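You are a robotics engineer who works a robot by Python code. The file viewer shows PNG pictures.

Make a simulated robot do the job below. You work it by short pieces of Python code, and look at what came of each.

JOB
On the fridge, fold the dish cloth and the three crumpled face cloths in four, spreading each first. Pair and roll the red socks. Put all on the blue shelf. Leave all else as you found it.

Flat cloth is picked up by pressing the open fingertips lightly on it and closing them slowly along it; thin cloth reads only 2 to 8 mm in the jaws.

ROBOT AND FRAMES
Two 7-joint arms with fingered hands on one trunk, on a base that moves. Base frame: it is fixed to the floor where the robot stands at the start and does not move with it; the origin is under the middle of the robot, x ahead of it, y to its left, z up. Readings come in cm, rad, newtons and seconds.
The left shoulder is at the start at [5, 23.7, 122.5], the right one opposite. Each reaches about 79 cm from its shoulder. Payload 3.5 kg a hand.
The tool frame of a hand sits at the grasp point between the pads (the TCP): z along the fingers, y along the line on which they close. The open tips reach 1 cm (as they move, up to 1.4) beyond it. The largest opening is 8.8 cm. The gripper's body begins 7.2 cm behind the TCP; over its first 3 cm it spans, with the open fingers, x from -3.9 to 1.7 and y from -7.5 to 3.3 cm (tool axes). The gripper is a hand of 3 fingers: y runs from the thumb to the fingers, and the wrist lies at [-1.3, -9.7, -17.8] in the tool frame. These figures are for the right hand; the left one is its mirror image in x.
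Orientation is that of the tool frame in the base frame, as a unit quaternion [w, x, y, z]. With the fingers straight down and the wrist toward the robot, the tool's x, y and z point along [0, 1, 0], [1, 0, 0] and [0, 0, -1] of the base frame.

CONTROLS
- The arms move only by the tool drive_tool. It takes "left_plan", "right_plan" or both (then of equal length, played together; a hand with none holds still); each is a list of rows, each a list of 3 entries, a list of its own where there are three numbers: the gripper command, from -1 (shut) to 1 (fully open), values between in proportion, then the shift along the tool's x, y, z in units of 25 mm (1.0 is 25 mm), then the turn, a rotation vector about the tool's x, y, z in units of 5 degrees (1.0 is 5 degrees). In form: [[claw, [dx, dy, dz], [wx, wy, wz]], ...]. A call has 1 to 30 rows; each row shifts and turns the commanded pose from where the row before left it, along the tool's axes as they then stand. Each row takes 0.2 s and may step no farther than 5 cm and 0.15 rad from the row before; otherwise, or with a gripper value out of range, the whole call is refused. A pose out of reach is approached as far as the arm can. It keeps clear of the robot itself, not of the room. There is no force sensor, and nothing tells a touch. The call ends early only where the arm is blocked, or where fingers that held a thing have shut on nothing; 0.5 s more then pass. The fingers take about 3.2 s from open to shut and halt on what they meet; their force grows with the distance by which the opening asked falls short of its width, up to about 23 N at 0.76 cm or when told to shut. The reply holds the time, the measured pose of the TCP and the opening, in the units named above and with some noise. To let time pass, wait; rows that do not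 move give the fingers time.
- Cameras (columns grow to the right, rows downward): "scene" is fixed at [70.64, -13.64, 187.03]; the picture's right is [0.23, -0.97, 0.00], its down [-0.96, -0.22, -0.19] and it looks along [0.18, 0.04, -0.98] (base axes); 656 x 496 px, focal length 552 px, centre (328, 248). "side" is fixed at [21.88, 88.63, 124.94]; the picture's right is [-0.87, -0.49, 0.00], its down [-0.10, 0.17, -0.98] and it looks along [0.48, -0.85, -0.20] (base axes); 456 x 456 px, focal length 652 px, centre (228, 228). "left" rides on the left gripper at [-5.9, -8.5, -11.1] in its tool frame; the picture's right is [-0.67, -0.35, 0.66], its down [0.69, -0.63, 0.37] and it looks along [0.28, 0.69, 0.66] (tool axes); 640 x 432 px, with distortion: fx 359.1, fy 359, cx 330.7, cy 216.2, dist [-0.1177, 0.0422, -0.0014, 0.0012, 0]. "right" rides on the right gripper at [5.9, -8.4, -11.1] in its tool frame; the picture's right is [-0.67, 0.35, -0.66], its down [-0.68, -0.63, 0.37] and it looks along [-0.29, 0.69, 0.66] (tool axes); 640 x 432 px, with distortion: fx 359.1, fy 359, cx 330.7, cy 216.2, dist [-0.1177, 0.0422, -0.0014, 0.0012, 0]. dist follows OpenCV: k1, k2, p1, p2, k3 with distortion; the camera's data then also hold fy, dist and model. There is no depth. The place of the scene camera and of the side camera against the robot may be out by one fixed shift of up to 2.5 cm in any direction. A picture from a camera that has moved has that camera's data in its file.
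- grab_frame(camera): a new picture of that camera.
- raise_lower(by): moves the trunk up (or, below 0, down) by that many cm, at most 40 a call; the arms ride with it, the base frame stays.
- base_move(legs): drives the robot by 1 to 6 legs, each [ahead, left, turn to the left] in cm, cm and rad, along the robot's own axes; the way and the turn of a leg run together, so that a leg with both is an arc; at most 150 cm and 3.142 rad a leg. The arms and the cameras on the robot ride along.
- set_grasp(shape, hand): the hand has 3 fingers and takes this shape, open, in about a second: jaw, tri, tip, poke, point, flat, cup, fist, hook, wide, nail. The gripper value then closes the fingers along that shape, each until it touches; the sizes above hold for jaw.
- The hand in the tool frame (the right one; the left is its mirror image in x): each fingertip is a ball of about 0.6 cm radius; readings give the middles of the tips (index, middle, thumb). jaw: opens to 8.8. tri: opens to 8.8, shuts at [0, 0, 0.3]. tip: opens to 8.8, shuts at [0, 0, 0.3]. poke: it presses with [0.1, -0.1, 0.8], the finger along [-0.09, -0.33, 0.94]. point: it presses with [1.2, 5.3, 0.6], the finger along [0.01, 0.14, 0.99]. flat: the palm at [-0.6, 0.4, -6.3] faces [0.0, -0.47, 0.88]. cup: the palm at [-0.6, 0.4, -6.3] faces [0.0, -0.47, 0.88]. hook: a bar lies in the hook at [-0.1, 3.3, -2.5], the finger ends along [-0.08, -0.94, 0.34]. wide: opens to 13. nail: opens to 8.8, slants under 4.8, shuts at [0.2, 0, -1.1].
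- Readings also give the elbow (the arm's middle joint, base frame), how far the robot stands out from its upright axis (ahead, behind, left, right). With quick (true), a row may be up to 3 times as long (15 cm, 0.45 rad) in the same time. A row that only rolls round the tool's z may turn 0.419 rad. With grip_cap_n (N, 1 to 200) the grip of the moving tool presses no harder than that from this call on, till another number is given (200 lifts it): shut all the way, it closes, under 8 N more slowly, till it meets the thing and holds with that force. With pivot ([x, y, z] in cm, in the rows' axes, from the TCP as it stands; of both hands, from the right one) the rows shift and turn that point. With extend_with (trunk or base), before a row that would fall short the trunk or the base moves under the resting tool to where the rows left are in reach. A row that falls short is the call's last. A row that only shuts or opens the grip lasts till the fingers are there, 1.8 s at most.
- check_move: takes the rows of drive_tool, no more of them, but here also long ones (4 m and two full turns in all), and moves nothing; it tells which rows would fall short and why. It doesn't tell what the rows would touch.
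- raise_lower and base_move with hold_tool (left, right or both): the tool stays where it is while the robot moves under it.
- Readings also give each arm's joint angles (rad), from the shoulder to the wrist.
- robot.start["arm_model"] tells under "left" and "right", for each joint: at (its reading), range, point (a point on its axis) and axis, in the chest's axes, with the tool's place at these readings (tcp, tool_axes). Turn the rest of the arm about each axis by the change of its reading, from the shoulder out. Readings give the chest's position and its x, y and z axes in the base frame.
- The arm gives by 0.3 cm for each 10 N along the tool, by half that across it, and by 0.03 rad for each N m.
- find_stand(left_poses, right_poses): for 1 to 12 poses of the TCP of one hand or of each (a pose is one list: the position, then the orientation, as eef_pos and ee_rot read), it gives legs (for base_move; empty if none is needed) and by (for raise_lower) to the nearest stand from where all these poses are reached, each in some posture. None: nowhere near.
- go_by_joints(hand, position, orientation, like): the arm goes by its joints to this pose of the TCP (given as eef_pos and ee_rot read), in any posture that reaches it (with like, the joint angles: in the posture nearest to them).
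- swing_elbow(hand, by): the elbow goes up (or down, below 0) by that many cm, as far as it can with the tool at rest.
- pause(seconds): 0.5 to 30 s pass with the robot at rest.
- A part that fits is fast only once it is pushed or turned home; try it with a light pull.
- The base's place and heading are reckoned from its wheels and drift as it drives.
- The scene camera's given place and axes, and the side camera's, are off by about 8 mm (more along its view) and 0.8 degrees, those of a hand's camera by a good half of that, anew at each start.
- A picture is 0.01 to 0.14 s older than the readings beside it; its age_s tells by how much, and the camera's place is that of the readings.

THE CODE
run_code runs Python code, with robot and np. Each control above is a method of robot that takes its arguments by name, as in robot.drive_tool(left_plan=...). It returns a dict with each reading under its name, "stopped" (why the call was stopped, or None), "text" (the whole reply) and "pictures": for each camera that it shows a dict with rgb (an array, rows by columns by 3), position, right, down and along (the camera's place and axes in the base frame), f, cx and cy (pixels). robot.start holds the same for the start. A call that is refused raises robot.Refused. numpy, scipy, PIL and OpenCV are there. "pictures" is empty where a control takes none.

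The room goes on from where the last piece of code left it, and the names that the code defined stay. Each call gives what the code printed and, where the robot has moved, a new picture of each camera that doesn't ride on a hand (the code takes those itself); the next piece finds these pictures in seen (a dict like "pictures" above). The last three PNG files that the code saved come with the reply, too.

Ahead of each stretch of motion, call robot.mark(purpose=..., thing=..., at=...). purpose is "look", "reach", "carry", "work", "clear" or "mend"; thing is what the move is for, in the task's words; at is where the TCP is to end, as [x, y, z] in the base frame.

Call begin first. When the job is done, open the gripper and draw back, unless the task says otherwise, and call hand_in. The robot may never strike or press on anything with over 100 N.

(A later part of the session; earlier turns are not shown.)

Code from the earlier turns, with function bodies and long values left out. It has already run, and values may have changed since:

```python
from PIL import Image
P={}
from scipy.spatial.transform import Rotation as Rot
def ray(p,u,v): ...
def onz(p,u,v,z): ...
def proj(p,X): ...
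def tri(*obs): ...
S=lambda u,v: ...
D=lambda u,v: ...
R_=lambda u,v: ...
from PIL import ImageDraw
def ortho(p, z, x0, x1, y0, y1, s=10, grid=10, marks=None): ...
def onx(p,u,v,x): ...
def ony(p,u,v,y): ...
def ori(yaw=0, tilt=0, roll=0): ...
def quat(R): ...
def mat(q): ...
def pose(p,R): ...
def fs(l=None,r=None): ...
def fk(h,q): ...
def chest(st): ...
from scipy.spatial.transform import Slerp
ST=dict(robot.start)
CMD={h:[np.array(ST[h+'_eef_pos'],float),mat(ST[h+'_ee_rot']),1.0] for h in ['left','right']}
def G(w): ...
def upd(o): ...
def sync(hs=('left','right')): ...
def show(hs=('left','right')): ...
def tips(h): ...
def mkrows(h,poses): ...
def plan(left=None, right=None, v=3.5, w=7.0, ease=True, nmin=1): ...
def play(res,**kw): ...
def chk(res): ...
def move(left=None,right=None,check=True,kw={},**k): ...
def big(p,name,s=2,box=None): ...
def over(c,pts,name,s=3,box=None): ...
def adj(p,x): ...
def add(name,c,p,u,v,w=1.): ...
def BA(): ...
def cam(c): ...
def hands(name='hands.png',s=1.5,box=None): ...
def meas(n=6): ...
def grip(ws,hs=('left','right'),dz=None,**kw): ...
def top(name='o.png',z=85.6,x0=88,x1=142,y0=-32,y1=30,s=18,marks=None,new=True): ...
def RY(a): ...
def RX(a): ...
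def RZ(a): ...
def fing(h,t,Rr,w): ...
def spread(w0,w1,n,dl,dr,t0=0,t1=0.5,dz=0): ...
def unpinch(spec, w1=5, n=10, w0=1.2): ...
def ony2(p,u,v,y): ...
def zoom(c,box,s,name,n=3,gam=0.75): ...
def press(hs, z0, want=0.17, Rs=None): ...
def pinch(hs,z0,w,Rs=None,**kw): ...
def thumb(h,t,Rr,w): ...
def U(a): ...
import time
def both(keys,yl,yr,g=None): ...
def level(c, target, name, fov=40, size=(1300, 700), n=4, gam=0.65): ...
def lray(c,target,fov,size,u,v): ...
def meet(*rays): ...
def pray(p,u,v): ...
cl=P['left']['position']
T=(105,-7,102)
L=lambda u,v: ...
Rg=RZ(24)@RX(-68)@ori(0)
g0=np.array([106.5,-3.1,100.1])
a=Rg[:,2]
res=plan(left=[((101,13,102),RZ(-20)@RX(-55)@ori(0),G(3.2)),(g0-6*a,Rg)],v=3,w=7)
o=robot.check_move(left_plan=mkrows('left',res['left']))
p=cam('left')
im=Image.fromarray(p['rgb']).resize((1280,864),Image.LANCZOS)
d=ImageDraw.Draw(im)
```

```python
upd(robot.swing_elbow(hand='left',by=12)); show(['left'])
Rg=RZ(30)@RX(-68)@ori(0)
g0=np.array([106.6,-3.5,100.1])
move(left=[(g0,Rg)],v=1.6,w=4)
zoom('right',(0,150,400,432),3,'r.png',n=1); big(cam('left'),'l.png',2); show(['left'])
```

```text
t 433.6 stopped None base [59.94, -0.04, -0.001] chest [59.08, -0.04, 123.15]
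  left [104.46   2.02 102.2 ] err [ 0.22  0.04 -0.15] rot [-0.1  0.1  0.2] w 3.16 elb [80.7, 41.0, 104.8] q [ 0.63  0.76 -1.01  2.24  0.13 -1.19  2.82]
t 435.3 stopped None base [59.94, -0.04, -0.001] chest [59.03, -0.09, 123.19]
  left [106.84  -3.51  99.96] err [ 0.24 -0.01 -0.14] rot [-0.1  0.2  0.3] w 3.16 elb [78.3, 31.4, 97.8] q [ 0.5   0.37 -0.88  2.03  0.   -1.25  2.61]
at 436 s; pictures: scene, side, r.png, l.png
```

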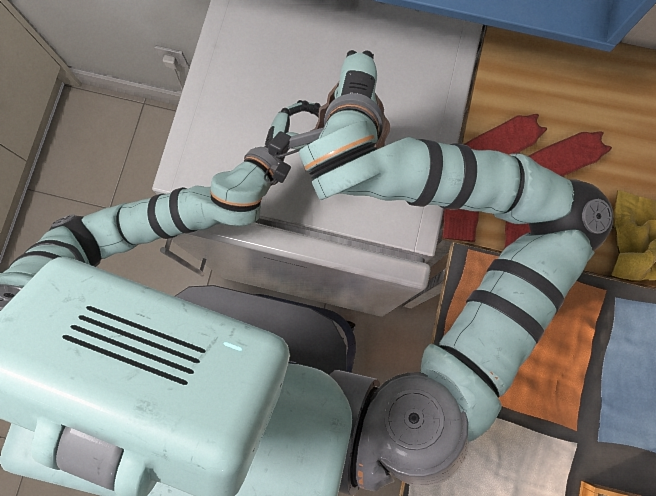

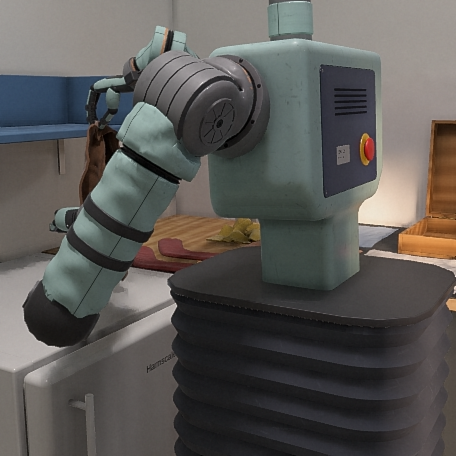

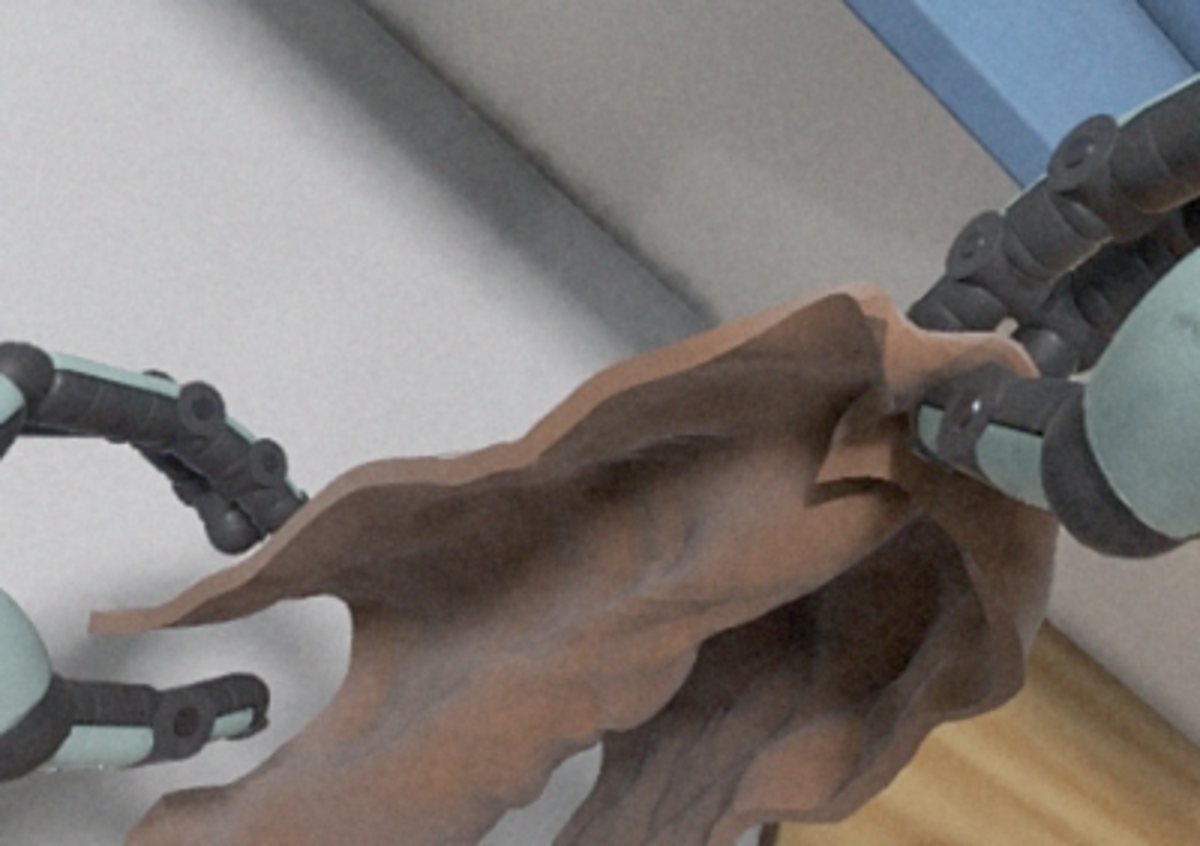

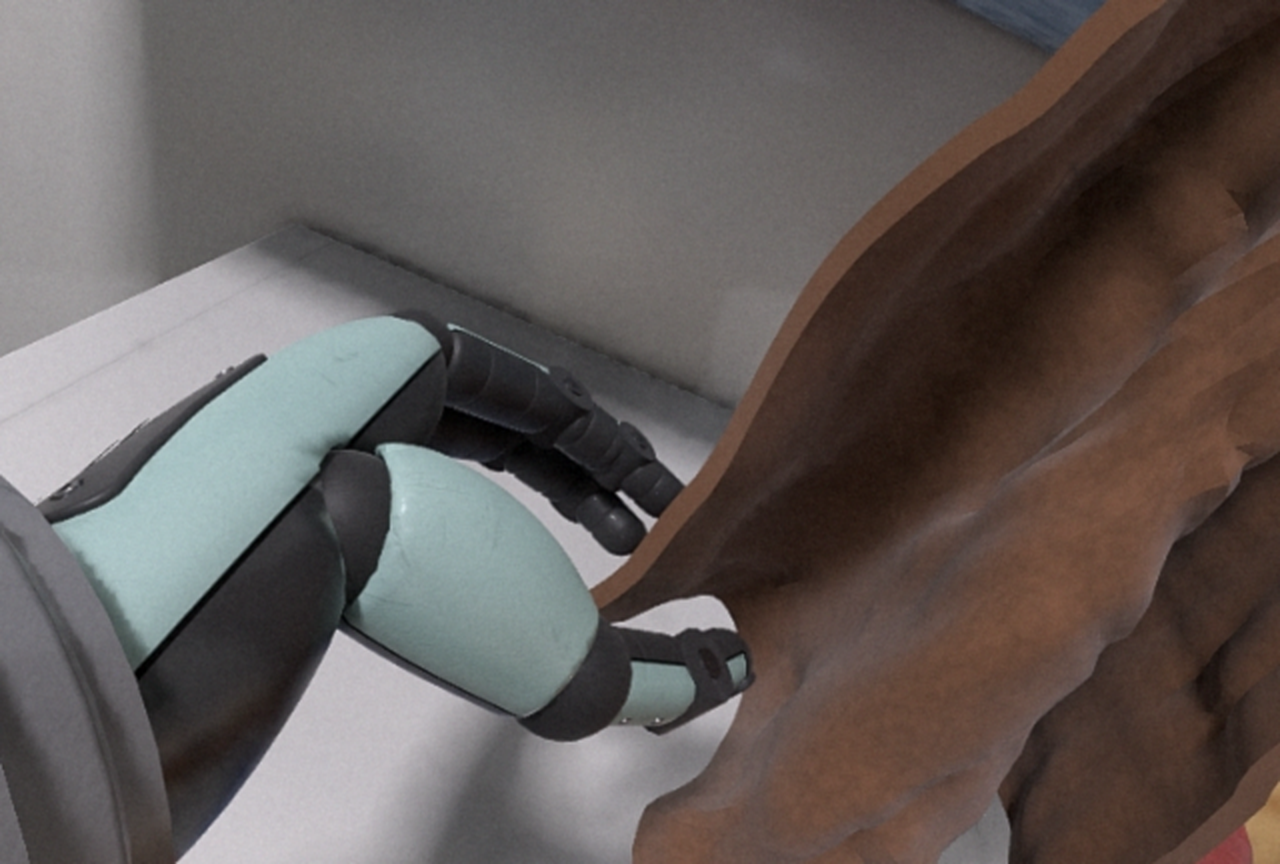

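```python
grip([2.2,1.2,0,0],hs=['left']); show(['left']); print(ST['left_fingertips'])
def two_hang(pl1,Rl1,pr1,Rr1,n=4,**k):
    pl0,Rl0,_=CMD['left']; pr0,Rr0,_=CMD['right']
    pl1=np.array(pl1,float); pr1=np.array(pr1,float)
    d0=pl0-pr0; d1=pl1-pr1; L0=np.linalg.norm(d0); L1=np.linalg.norm(d1)
    ax=np.cross(d0,d1); an=np.arctan2(np.linalg.norm(ax),d0@d1); ax/=np.linalg.norm(ax)
    kl=[];kr=[]
    for s in np.linspace(0,1,n+1)[1:]:
        d=Rot.from_rotvec(ax*an*s).apply(d0/L0)*(L0+(L1-L0)*s-0.8*np.sin(np.pi*s)); m=(pl0+pr0)/2*(1-s)+(pl1+pr1)/2*s
        sl=lambda A,B: Slerp([0,1],Rot.from_matrix([A,B]))(s).as_matrix()
        kl.append((m+d/2,sl(Rl0,Rl1))); kr.append((m-d/2,sl(Rr0,Rr1)))
    return plan(kl,kr,**k)
for x in (99,100.5,102):
    res=two_hang((x,9,112.5),RX(-15)@ori(0,12),(x,-10.2,110),RX(25)@ori(0,12),v=2.5,w=6)
    ok=chk(res); print(x,ok)
    if ok: break
```

```text
t 439.4 stopped None base [59.94, -0.04, -0.001] chest [59.04, -0.08, 123.2]
  left [106.85  -3.56  99.97] err [ 0.25 -0.06 -0.13] rot [-0.2  0.1  0.3] w 0.0 elb [78.3, 31.4, 97.8] q [ 0.5   0.37 -0.89  2.03  0.   -1.25  2.61]
[[-0.54, 0.29, 0.35], [1.04, -0.03, 0.34], [-0.09, -0.67, 0.46]]
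right hand would fall short: row 9, 10, 11 (row 9: joint 4 at its end (1 is at the shoulder); short by 0.4 cm and 0.017 rad; another posture of the arm reaches the last pose; with extend_with the robot looks for a place from which the rows are in reach)
left fingertips at the last pose, as now bent (base frame): [[99.6, 8.4, 112.2], [99.3, 9.9, 111.8], [98.6, 8.7, 111.9]]
right fingertips at the last pose, as now bent (base frame): [[99.8, -9.7, 110.1], [99.9, -11.0, 109.4], [98.7, -10.4, 109.7]]
99 False
100.5 True
at 440 s; pictures: scene, side
```

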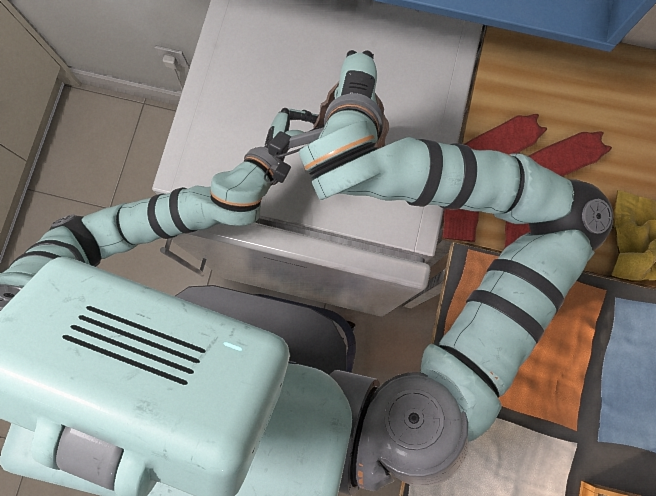

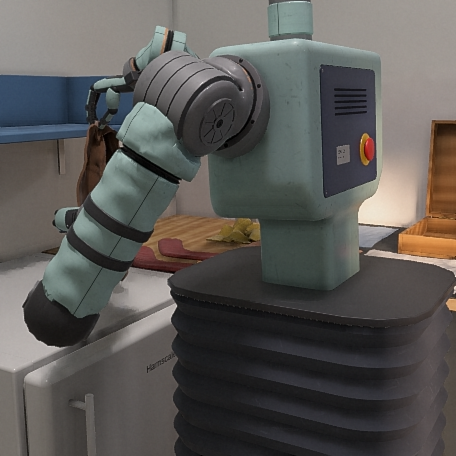

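```python
big(cam('left'),'l0.png',2,(160,150,480,432))
robot.mark(purpose='work',thing='brown face cloth',at=[100.5,-0.6,111])
N=len(res['left'])
for h in res: res[h]=[(p+np.array([0,0,2.2*np.sin(np.pi*(i+1)/N)]),R_,g) for i,(p,R_,g) in enumerate(res[h])]
if chk(res): play(res)
show(); time.sleep(1.5)
hands('hands.png',1.5); zoom('side',(0,100,260,360),4,'s.png')
```

```text
t 442.7 stopped None base [59.94, -0.04, -0.001] chest [59.04, -0.08, 123.13]
  left [100.75   8.91 112.33] err [ 0.25 -0.09 -0.17] rot [0.3 0.4 0.2] w 0.0 elb [88.4, 39.9, 114.6] q [ 1.02  0.81 -0.67  2.46  1.5  -2.27  2.34]
  right [100.56 -10.41 109.9 ] err [ 0.06 -0.21 -0.1 ] rot [-0.  -0.1 -0.3] w 0.36 elb [83.2, -42.7, 109.4] q [ 0.75  0.83 -0.54  2.51  1.22 -1.97  2.12]
at 445 s; pictures: scene, side, l0.png, hands.png, s.png
```

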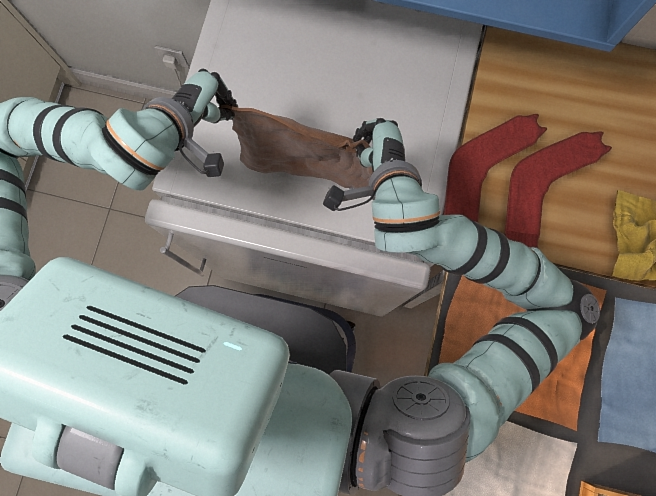

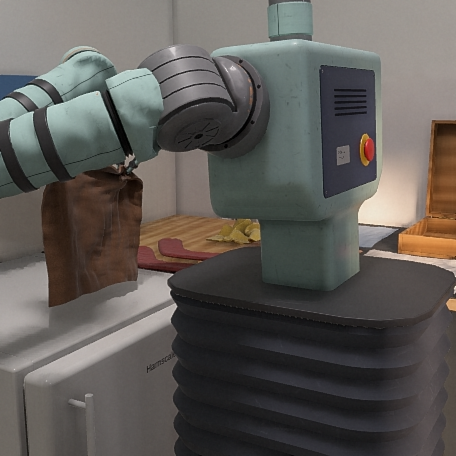

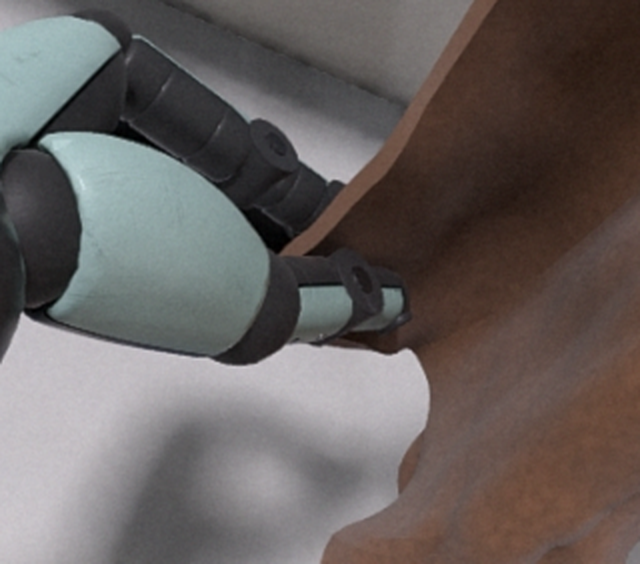

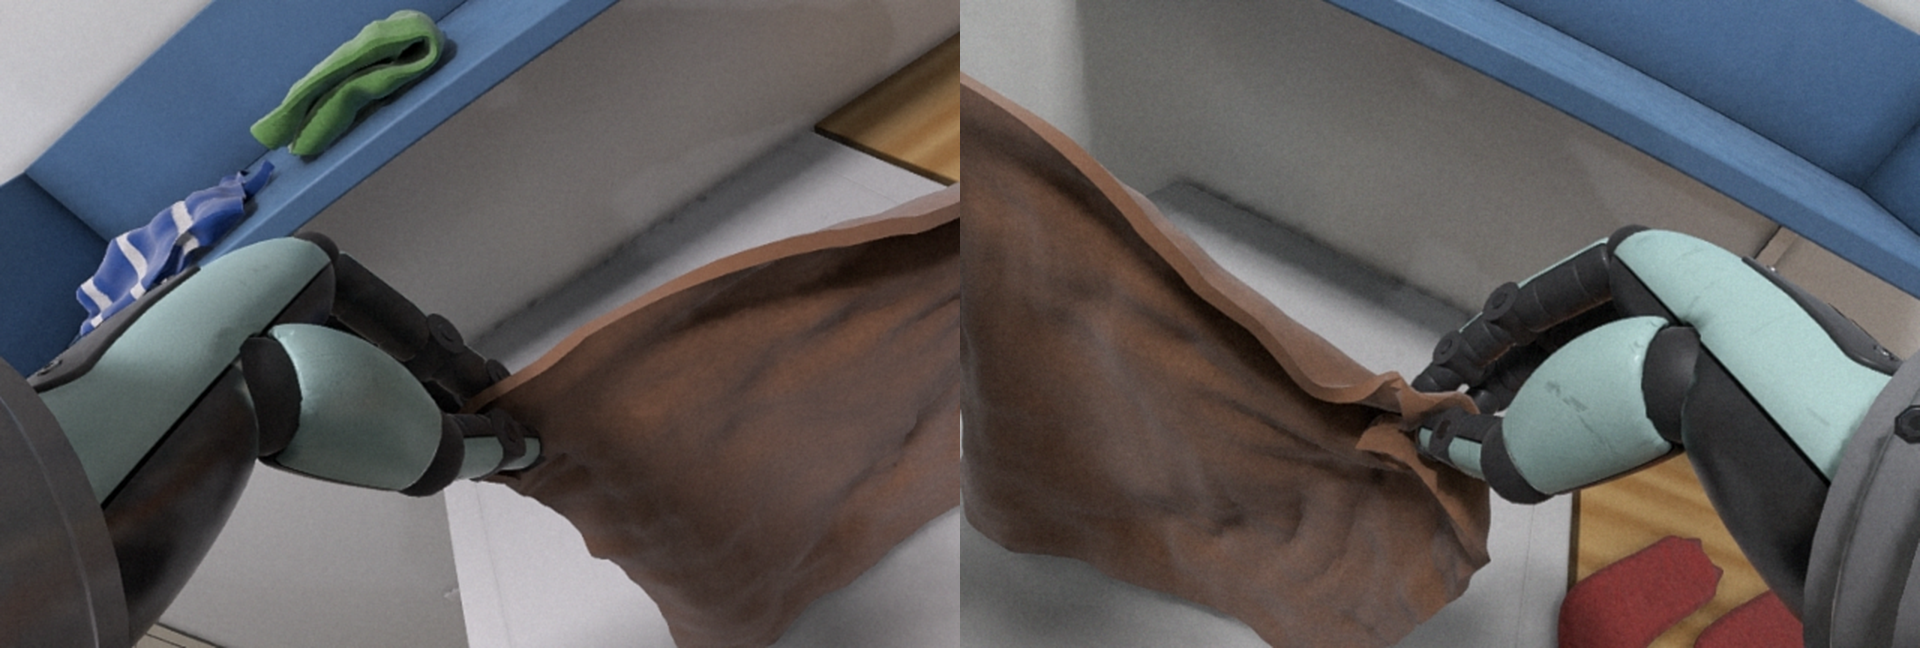

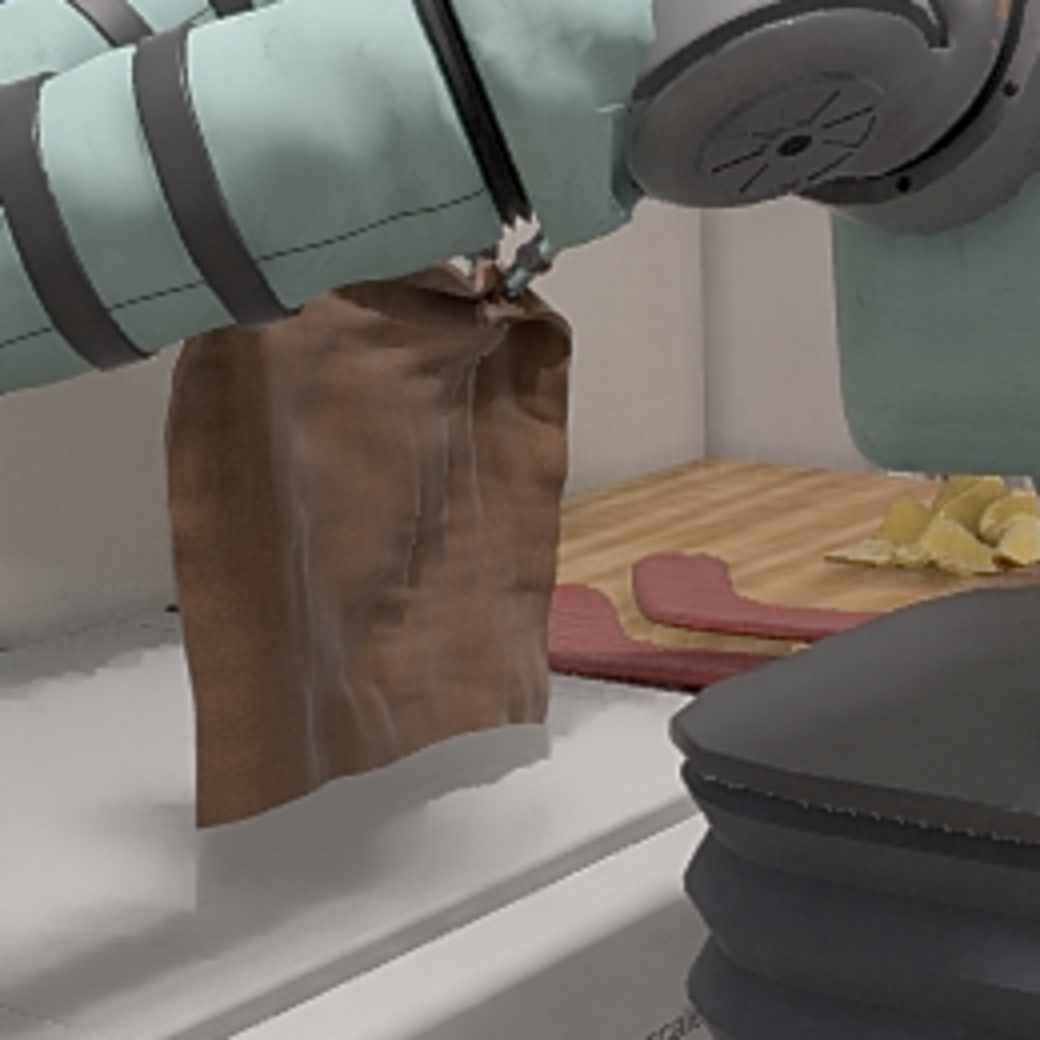

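```python
robot.mark(purpose='work',thing='brown face cloth',at=[118.5,-0.6,86.7])
move(left=[((101.5,9,108.6),RX(-15)@ori(0,10)),((106.5,9,104.5),RX(-14)@ori(0,4)),((113.5,9,95.5),RX(-12)@ori(0,-6)),((118.5,9,89),RX(-10)@ori(0,-14)),((120,9,86.9),RX(-8)@ori(0,-18))],
     right=[((101.2,-10.2,107),RX(24)@ori(0,10)),((105.8,-10.2,103),RX(22)@ori(8,4)),((112,-10.1,95),RX(15)@ori(20,-4)),((116.6,-10,89),RX(8)@ori(30,-10)),((118,-10,86.9),RX(3)@ori(35,-14))],v=2.6,w=6)
show()
hands('hands.png',1.5); top()
```

```text
t 448.6 stopped None base [59.93, -0.04, -0.001] chest [59.02, -0.05, 123.25]
  left [120.04   8.97  86.81] err [ 0.04 -0.03 -0.09] rot [-0.1  0.4  0.4] w 0.0 elb [91.0, 26.6, 109.6] q [ 1.05  0.33 -0.76  0.89  1.22 -1.4   1.02]
  right [118.06 -10.18  87.05] err [ 0.06 -0.18  0.15] rot [ 0.2  0.2 -0.1] w 0.28 elb [90.2, -30.4, 109.5] q [ 1.01  0.45 -0.85  1.06  1.38 -1.29  0.39]
at 449 s; pictures: scene, side, hands.png, o.png
```

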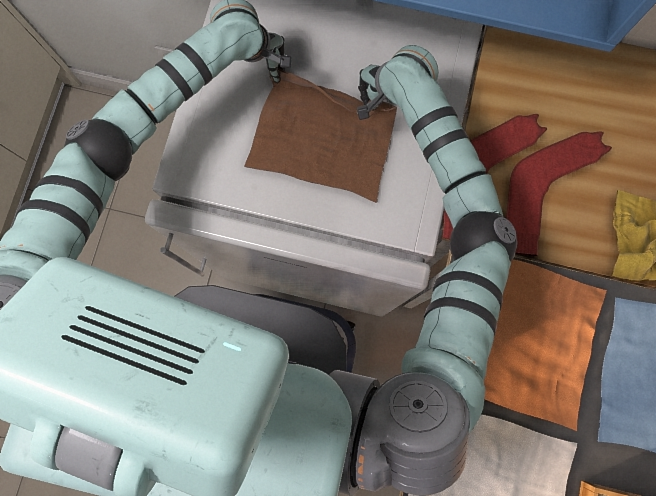

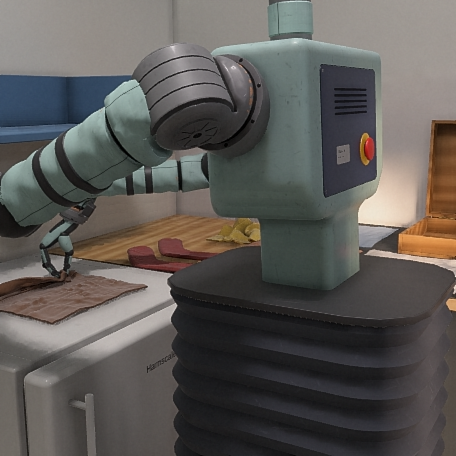

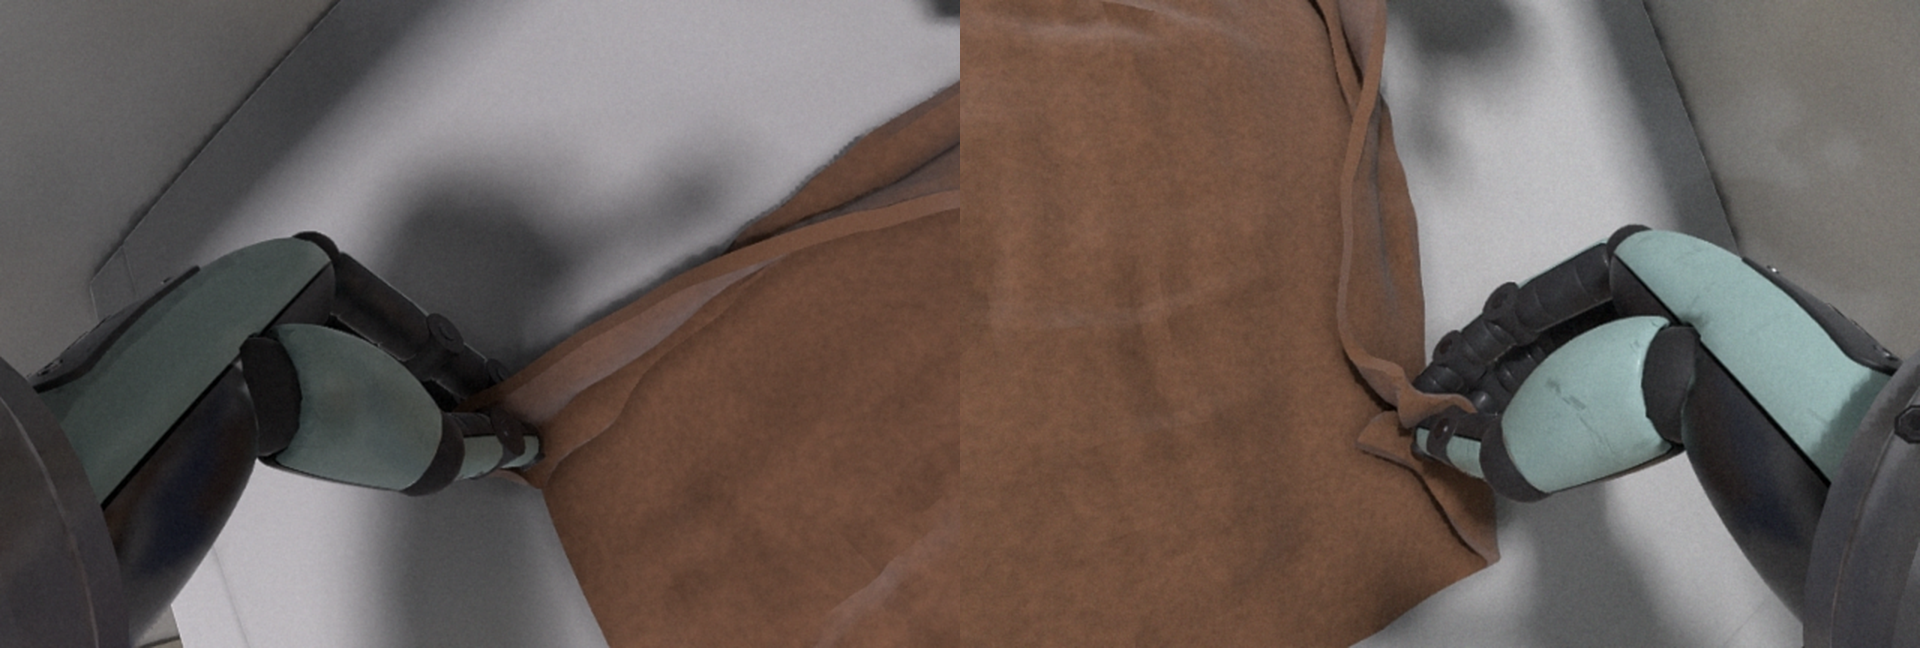

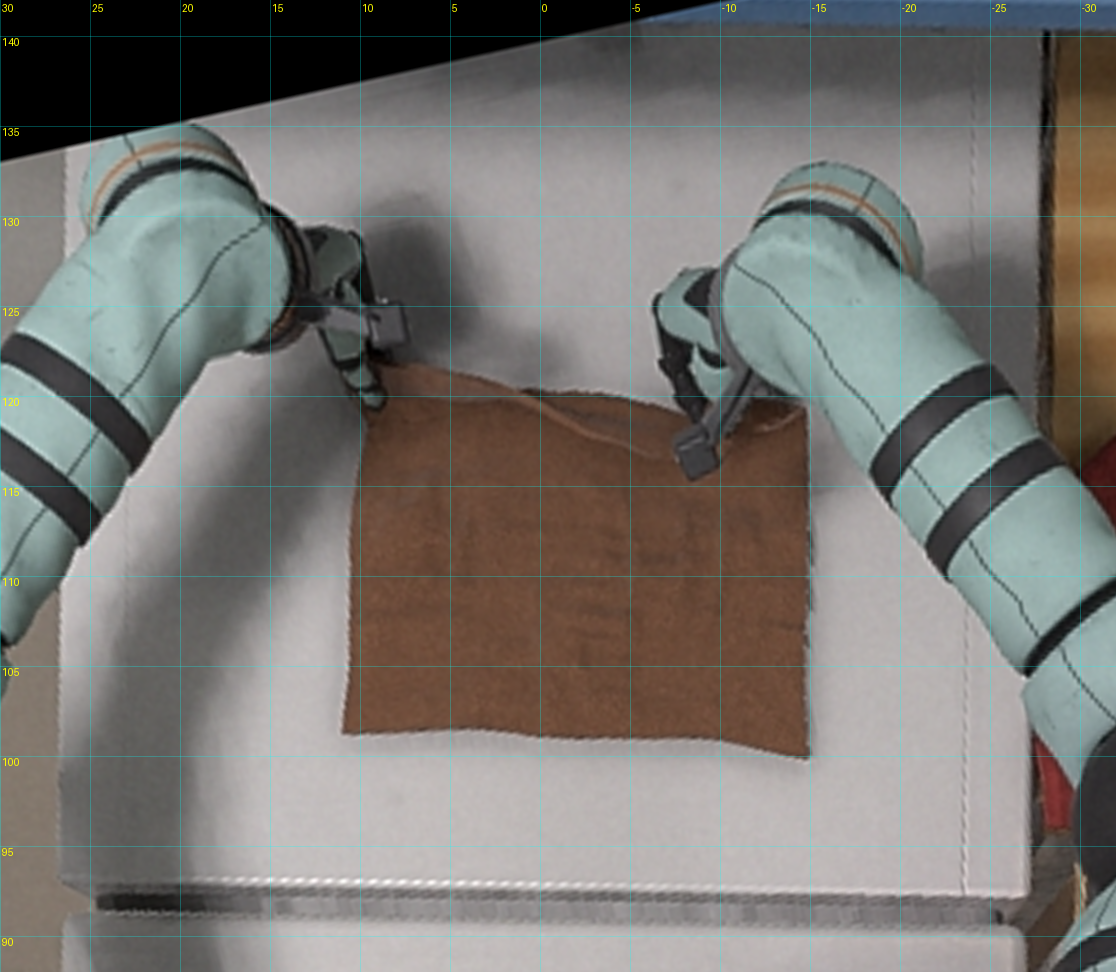

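```python
move(left=[((122.3,9.2,88.8),RX(-8)@ori(0,-5))],right=[((121.6,-11.2,90.3),RX(3)@ori(30,-2))],v=1.5,w=5)
robot.mark(purpose='clear',thing='brown face cloth',at=[124,-1,91])
pl,Rl,_=CMD['left']; pr,Rr,_=CMD['right']
res={'left':[(pl+np.array(d),Rl,G(w)) for d,w in [((0.3,0,0),1.4),((0.6,0,0),2.2),((1.0,0.1,0),3),((1.3,0.3,0.5),3.8),((1.4,0.6,1.4),3.8),((1.4,0.8,2),3.8)]],
     'right':[(pr+np.array(d),Rr,G(w)) for d,w in [((0.3,0,0),1.4),((0.7,-0.1,0),2.2),((1.2,-0.4,0),3),((1.8,-0.8,0.1),3.8),((2.3,-1.2,0.4),3.8),((2.6,-1.4,0.7),3.8)]]}
print(chk(res)); play(res); show()
hands('hands.png',1.5); top()
```

```text
True
t 451.9 stopped None base [59.94, -0.04, -0.001] chest [59.19, -0.07, 123.24]
  left [123.88  10.    90.56] err [ 0.18  0.   -0.24] rot [ 0.1  0.3 -0. ] w 3.7 elb [90.9, 28.7, 110.01] q [ 1.04  0.41 -0.76  1.03  1.04 -1.27  1.08]
  right [124.34 -12.91  90.95] err [ 0.14 -0.31 -0.05] rot [ 0.4  0.1 -0.4] w 3.86 elb [90.6, -31.4, 110.8] q [ 1.04  0.49 -0.75  0.98  1.32 -1.09  0.28]
at 452 s; pictures: scene, side, hands.png, o.png
```

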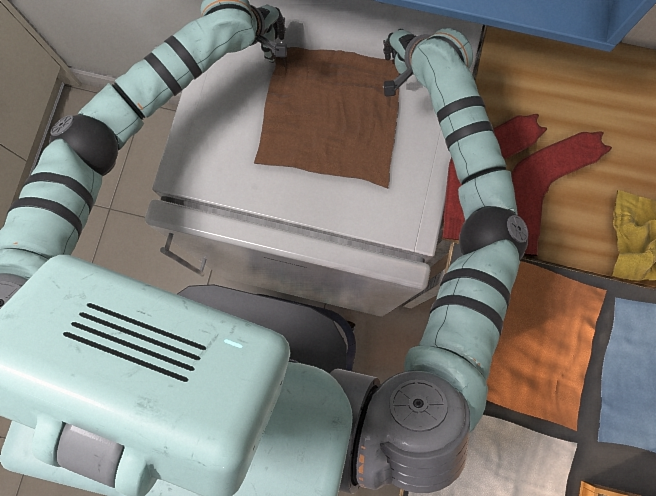

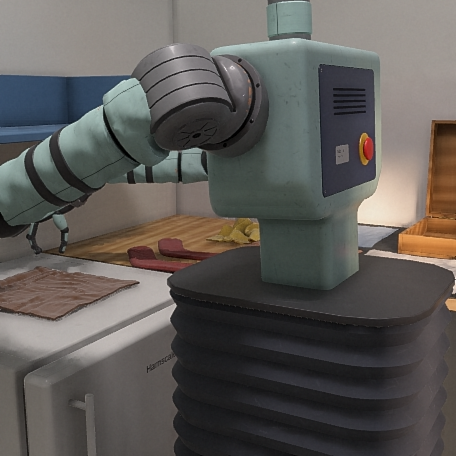

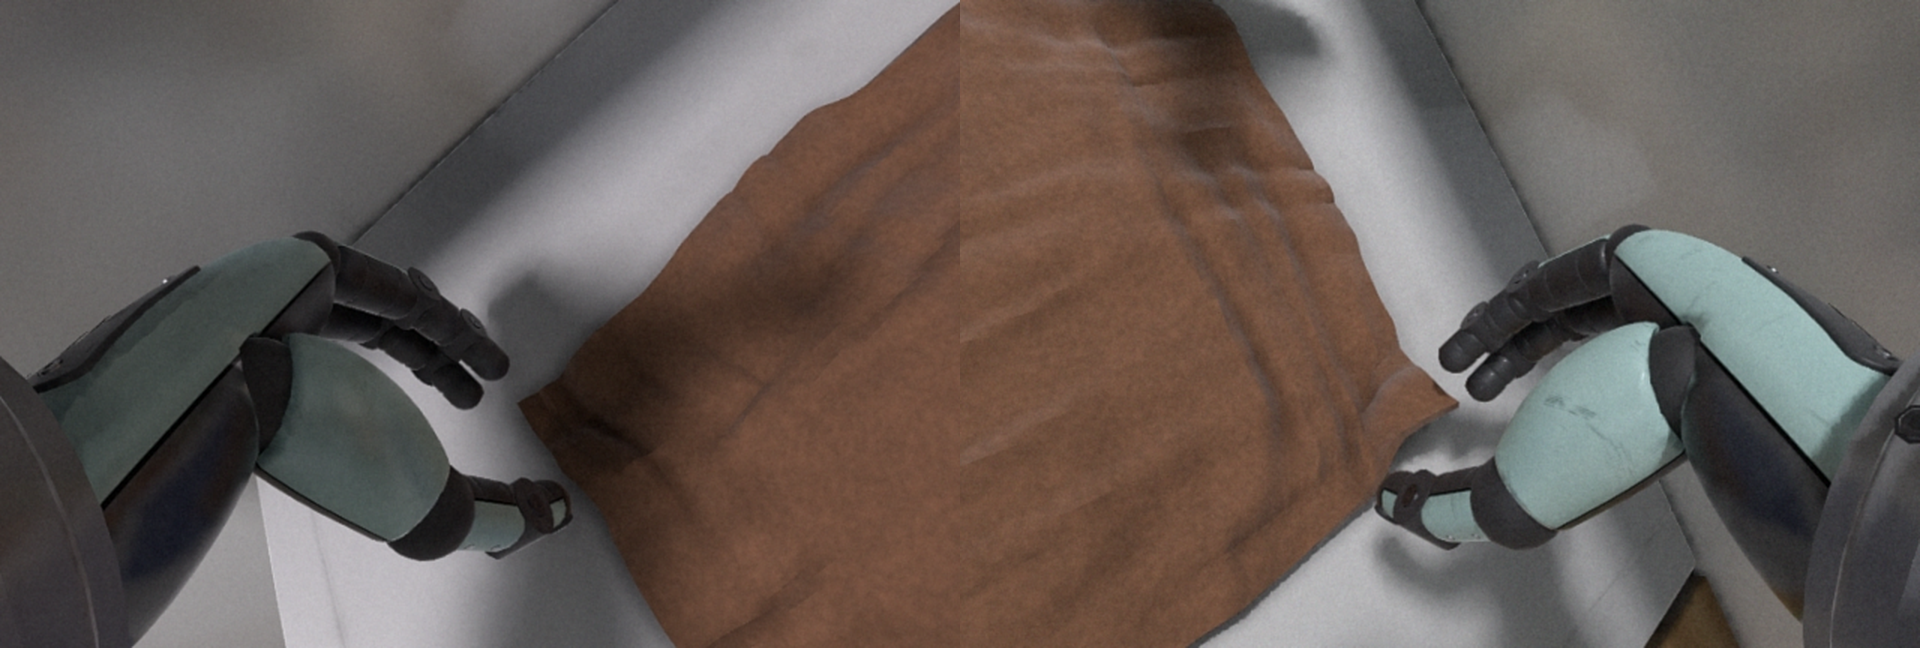

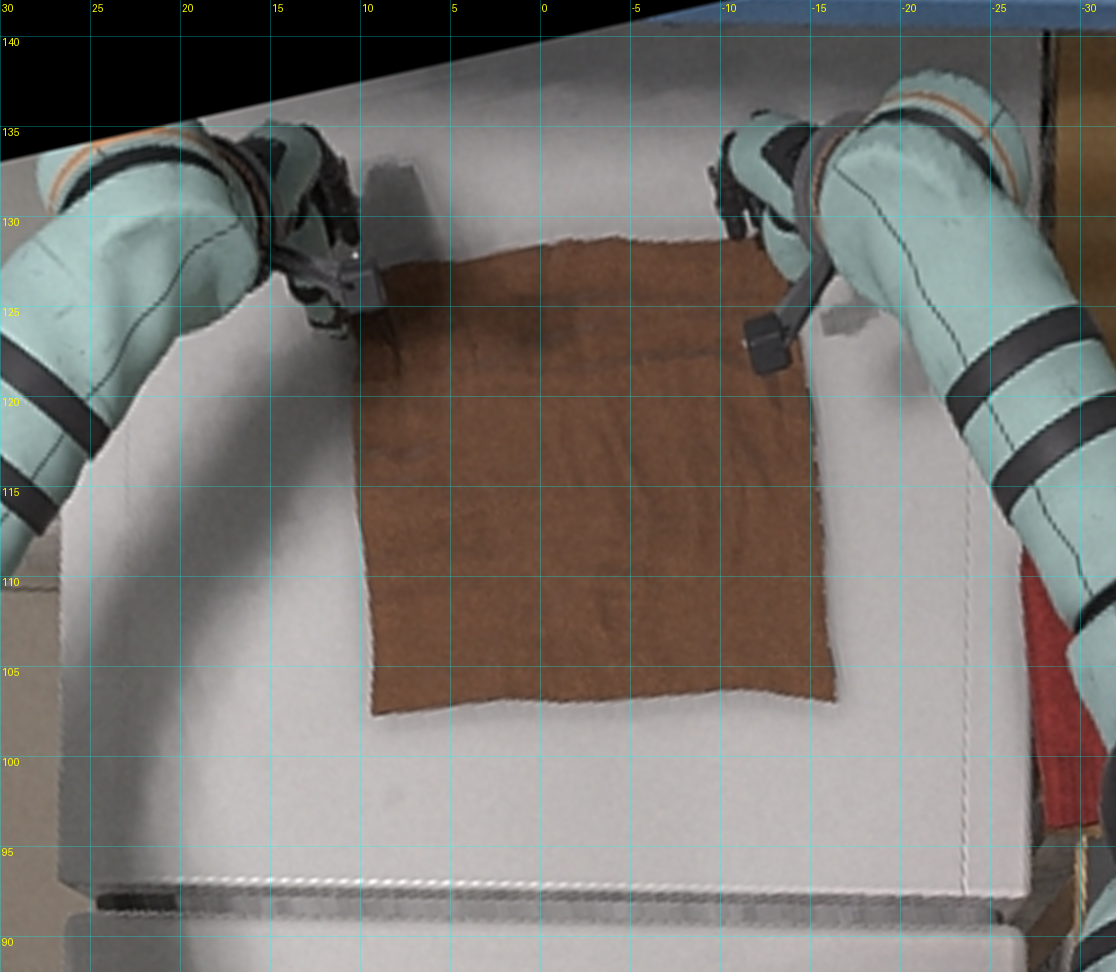

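```python
robot.mark(purpose='reach',thing='brown face cloth',at=[115.6,-2.6,86.1])
move(left=[((119,8.8,90.3),RX(-3)@ori(2,0)),((115,7.7,88.8),ori(3,1))],right=[((120,-12.8,90.5),ori(14,0)),((116.2,-12.7,88.7),ori(3,1))],v=2.5,w=6)
show()
for c in ['left','right','scene']: cam(c)
ims=[np.array(ortho(P[c],85.45,98,133,-20,14,18,grid=5)) for c in ['left','right','scene']]
Image.fromarray(np.hstack(ims)).save('o.png')
```

```text
t 454.0 stopped None base [59.94, -0.04, -0.001] chest [59.11, -0.08, 123.16]
  left [115.18   7.63  88.62] err [ 0.18 -0.07 -0.18] rot [-0.1 -0.1  0.1] w 3.7 elb [87.2, 31.1, 105.2] q [ 0.85  0.44 -0.87  1.52  0.78 -1.6   1.56]
  right [116.3  -12.93  88.66] err [ 0.1  -0.23 -0.04] rot [ 0.3 -0.3 -0.4] w 3.86 elb [85.7, -35.1, 105.5] q [ 0.8   0.56 -0.8   1.54  0.82 -1.44  1.3 ]
at 454 s; pictures: scene, side, o.png
```

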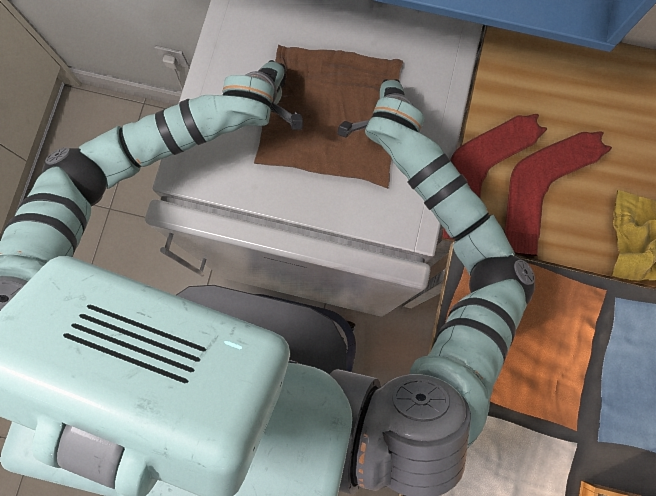

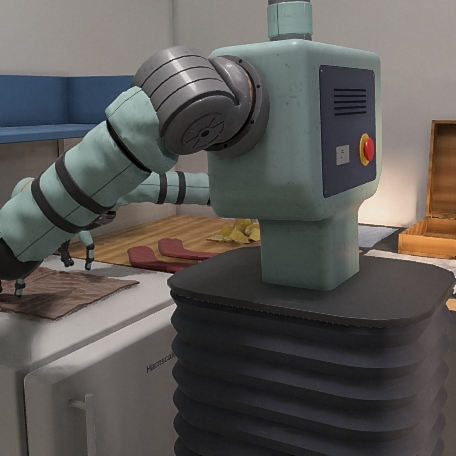

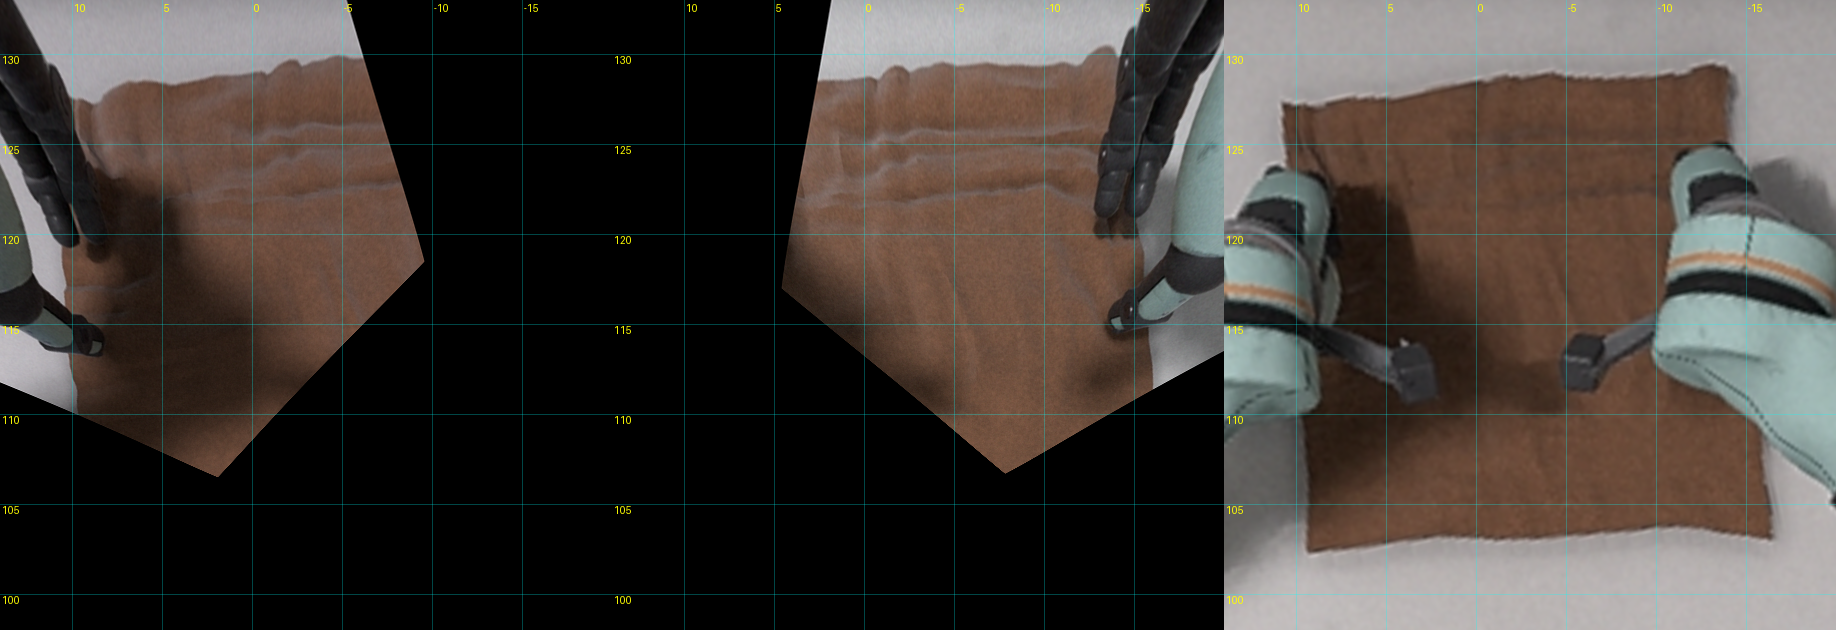

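```python
move(left=[((114.95,7.7,87.0),ori(3,1))],right=[((116.5,-12.65,86.9),ori(3,1))],v=1.5)
pinch(['left','right'],{'left':86.0,'right':85.95},3.8)
ok=all(ST[h+'_width']>0.5 for h in ['left','right'])
if ok:
    robot.mark(purpose='work',thing='brown face cloth',at=[117.3,3,100.6])
    move(left=[((115,7.7,88),None),((116,10,95),ori(1.5,12)),((117.3,13.3,100.8),ori(0,25))],
         right=[((116.5,-12.65,88),None),((116.8,-10.4,95),ori(1.5,12)),((117.3,-7.1,100.7),ori(0,25))],v=2.0,w=5)
    show()
hands('hands.png',1.5); zoom('side',(0,180,200,340),5,'s.png')
```

```text
press {'left': (86.34, np.float64(0.34)), 'right': (86.18, np.float64(0.23))}
  tips left [[117.76, 7.3, 86.02], [117.54, 8.75, 86.14], [112.59, 7.47, 86.09]]
  tips right [[119.01, -12.29, 85.98], [119.04, -13.71, 85.93], [113.9, -13.09, 86.0]]
t 459.0 stopped None base [59.94, -0.04, -0.001] chest [59.04, -0.1, 123.16]
  left [115.1    7.63  86.26] err [ 0.15 -0.07 -0.05] rot [-0.1 -0.1 -0. ] w 1.2 elb [86.7, 30.8, 104.5] q [ 0.83  0.43 -0.9   1.47  0.72 -1.52  1.54]
  right [116.55 -12.98  86.07] err [ 0.05 -0.33  0.02] rot [ 0.3 -0.3 -0.2] w 0.92 elb [85.4, -34.5, 104.7] q [ 0.78  0.53 -0.82  1.47  0.76 -1.35  1.27]
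   [[-0.2, 1.07, 0.21], [0.9, 0.9, 0.11], [-0.04, -0.38, -0.05]]
   [[1.1, 0.71, 0.18], [-0.95, 1.03, 0.22], [0.22, -0.4, -0.05]]
t 461.5 stopped None base [59.94, -0.04, -0.001] chest [59.11, -0.02, 123.18]
  left [117.47  13.29 100.61] err [ 0.17 -0.01 -0.19] rot [-0.1  0.3  0.3] w 0.62 elb [85.7, 38.3, 107.9] q [ 0.82  0.69 -0.8   1.88  0.54 -1.52  1.58]
  right [117.42  -7.31 100.69] err [ 0.12 -0.21 -0.01] rot [ 0.1 -0.2 -0.5] w 0.38 elb [86.9, -32.6, 105.6] q [ 0.84  0.48 -0.8   1.8   0.46 -1.63  1.57]
at 463 s; pictures: scene, side, hands.png, s.png
```

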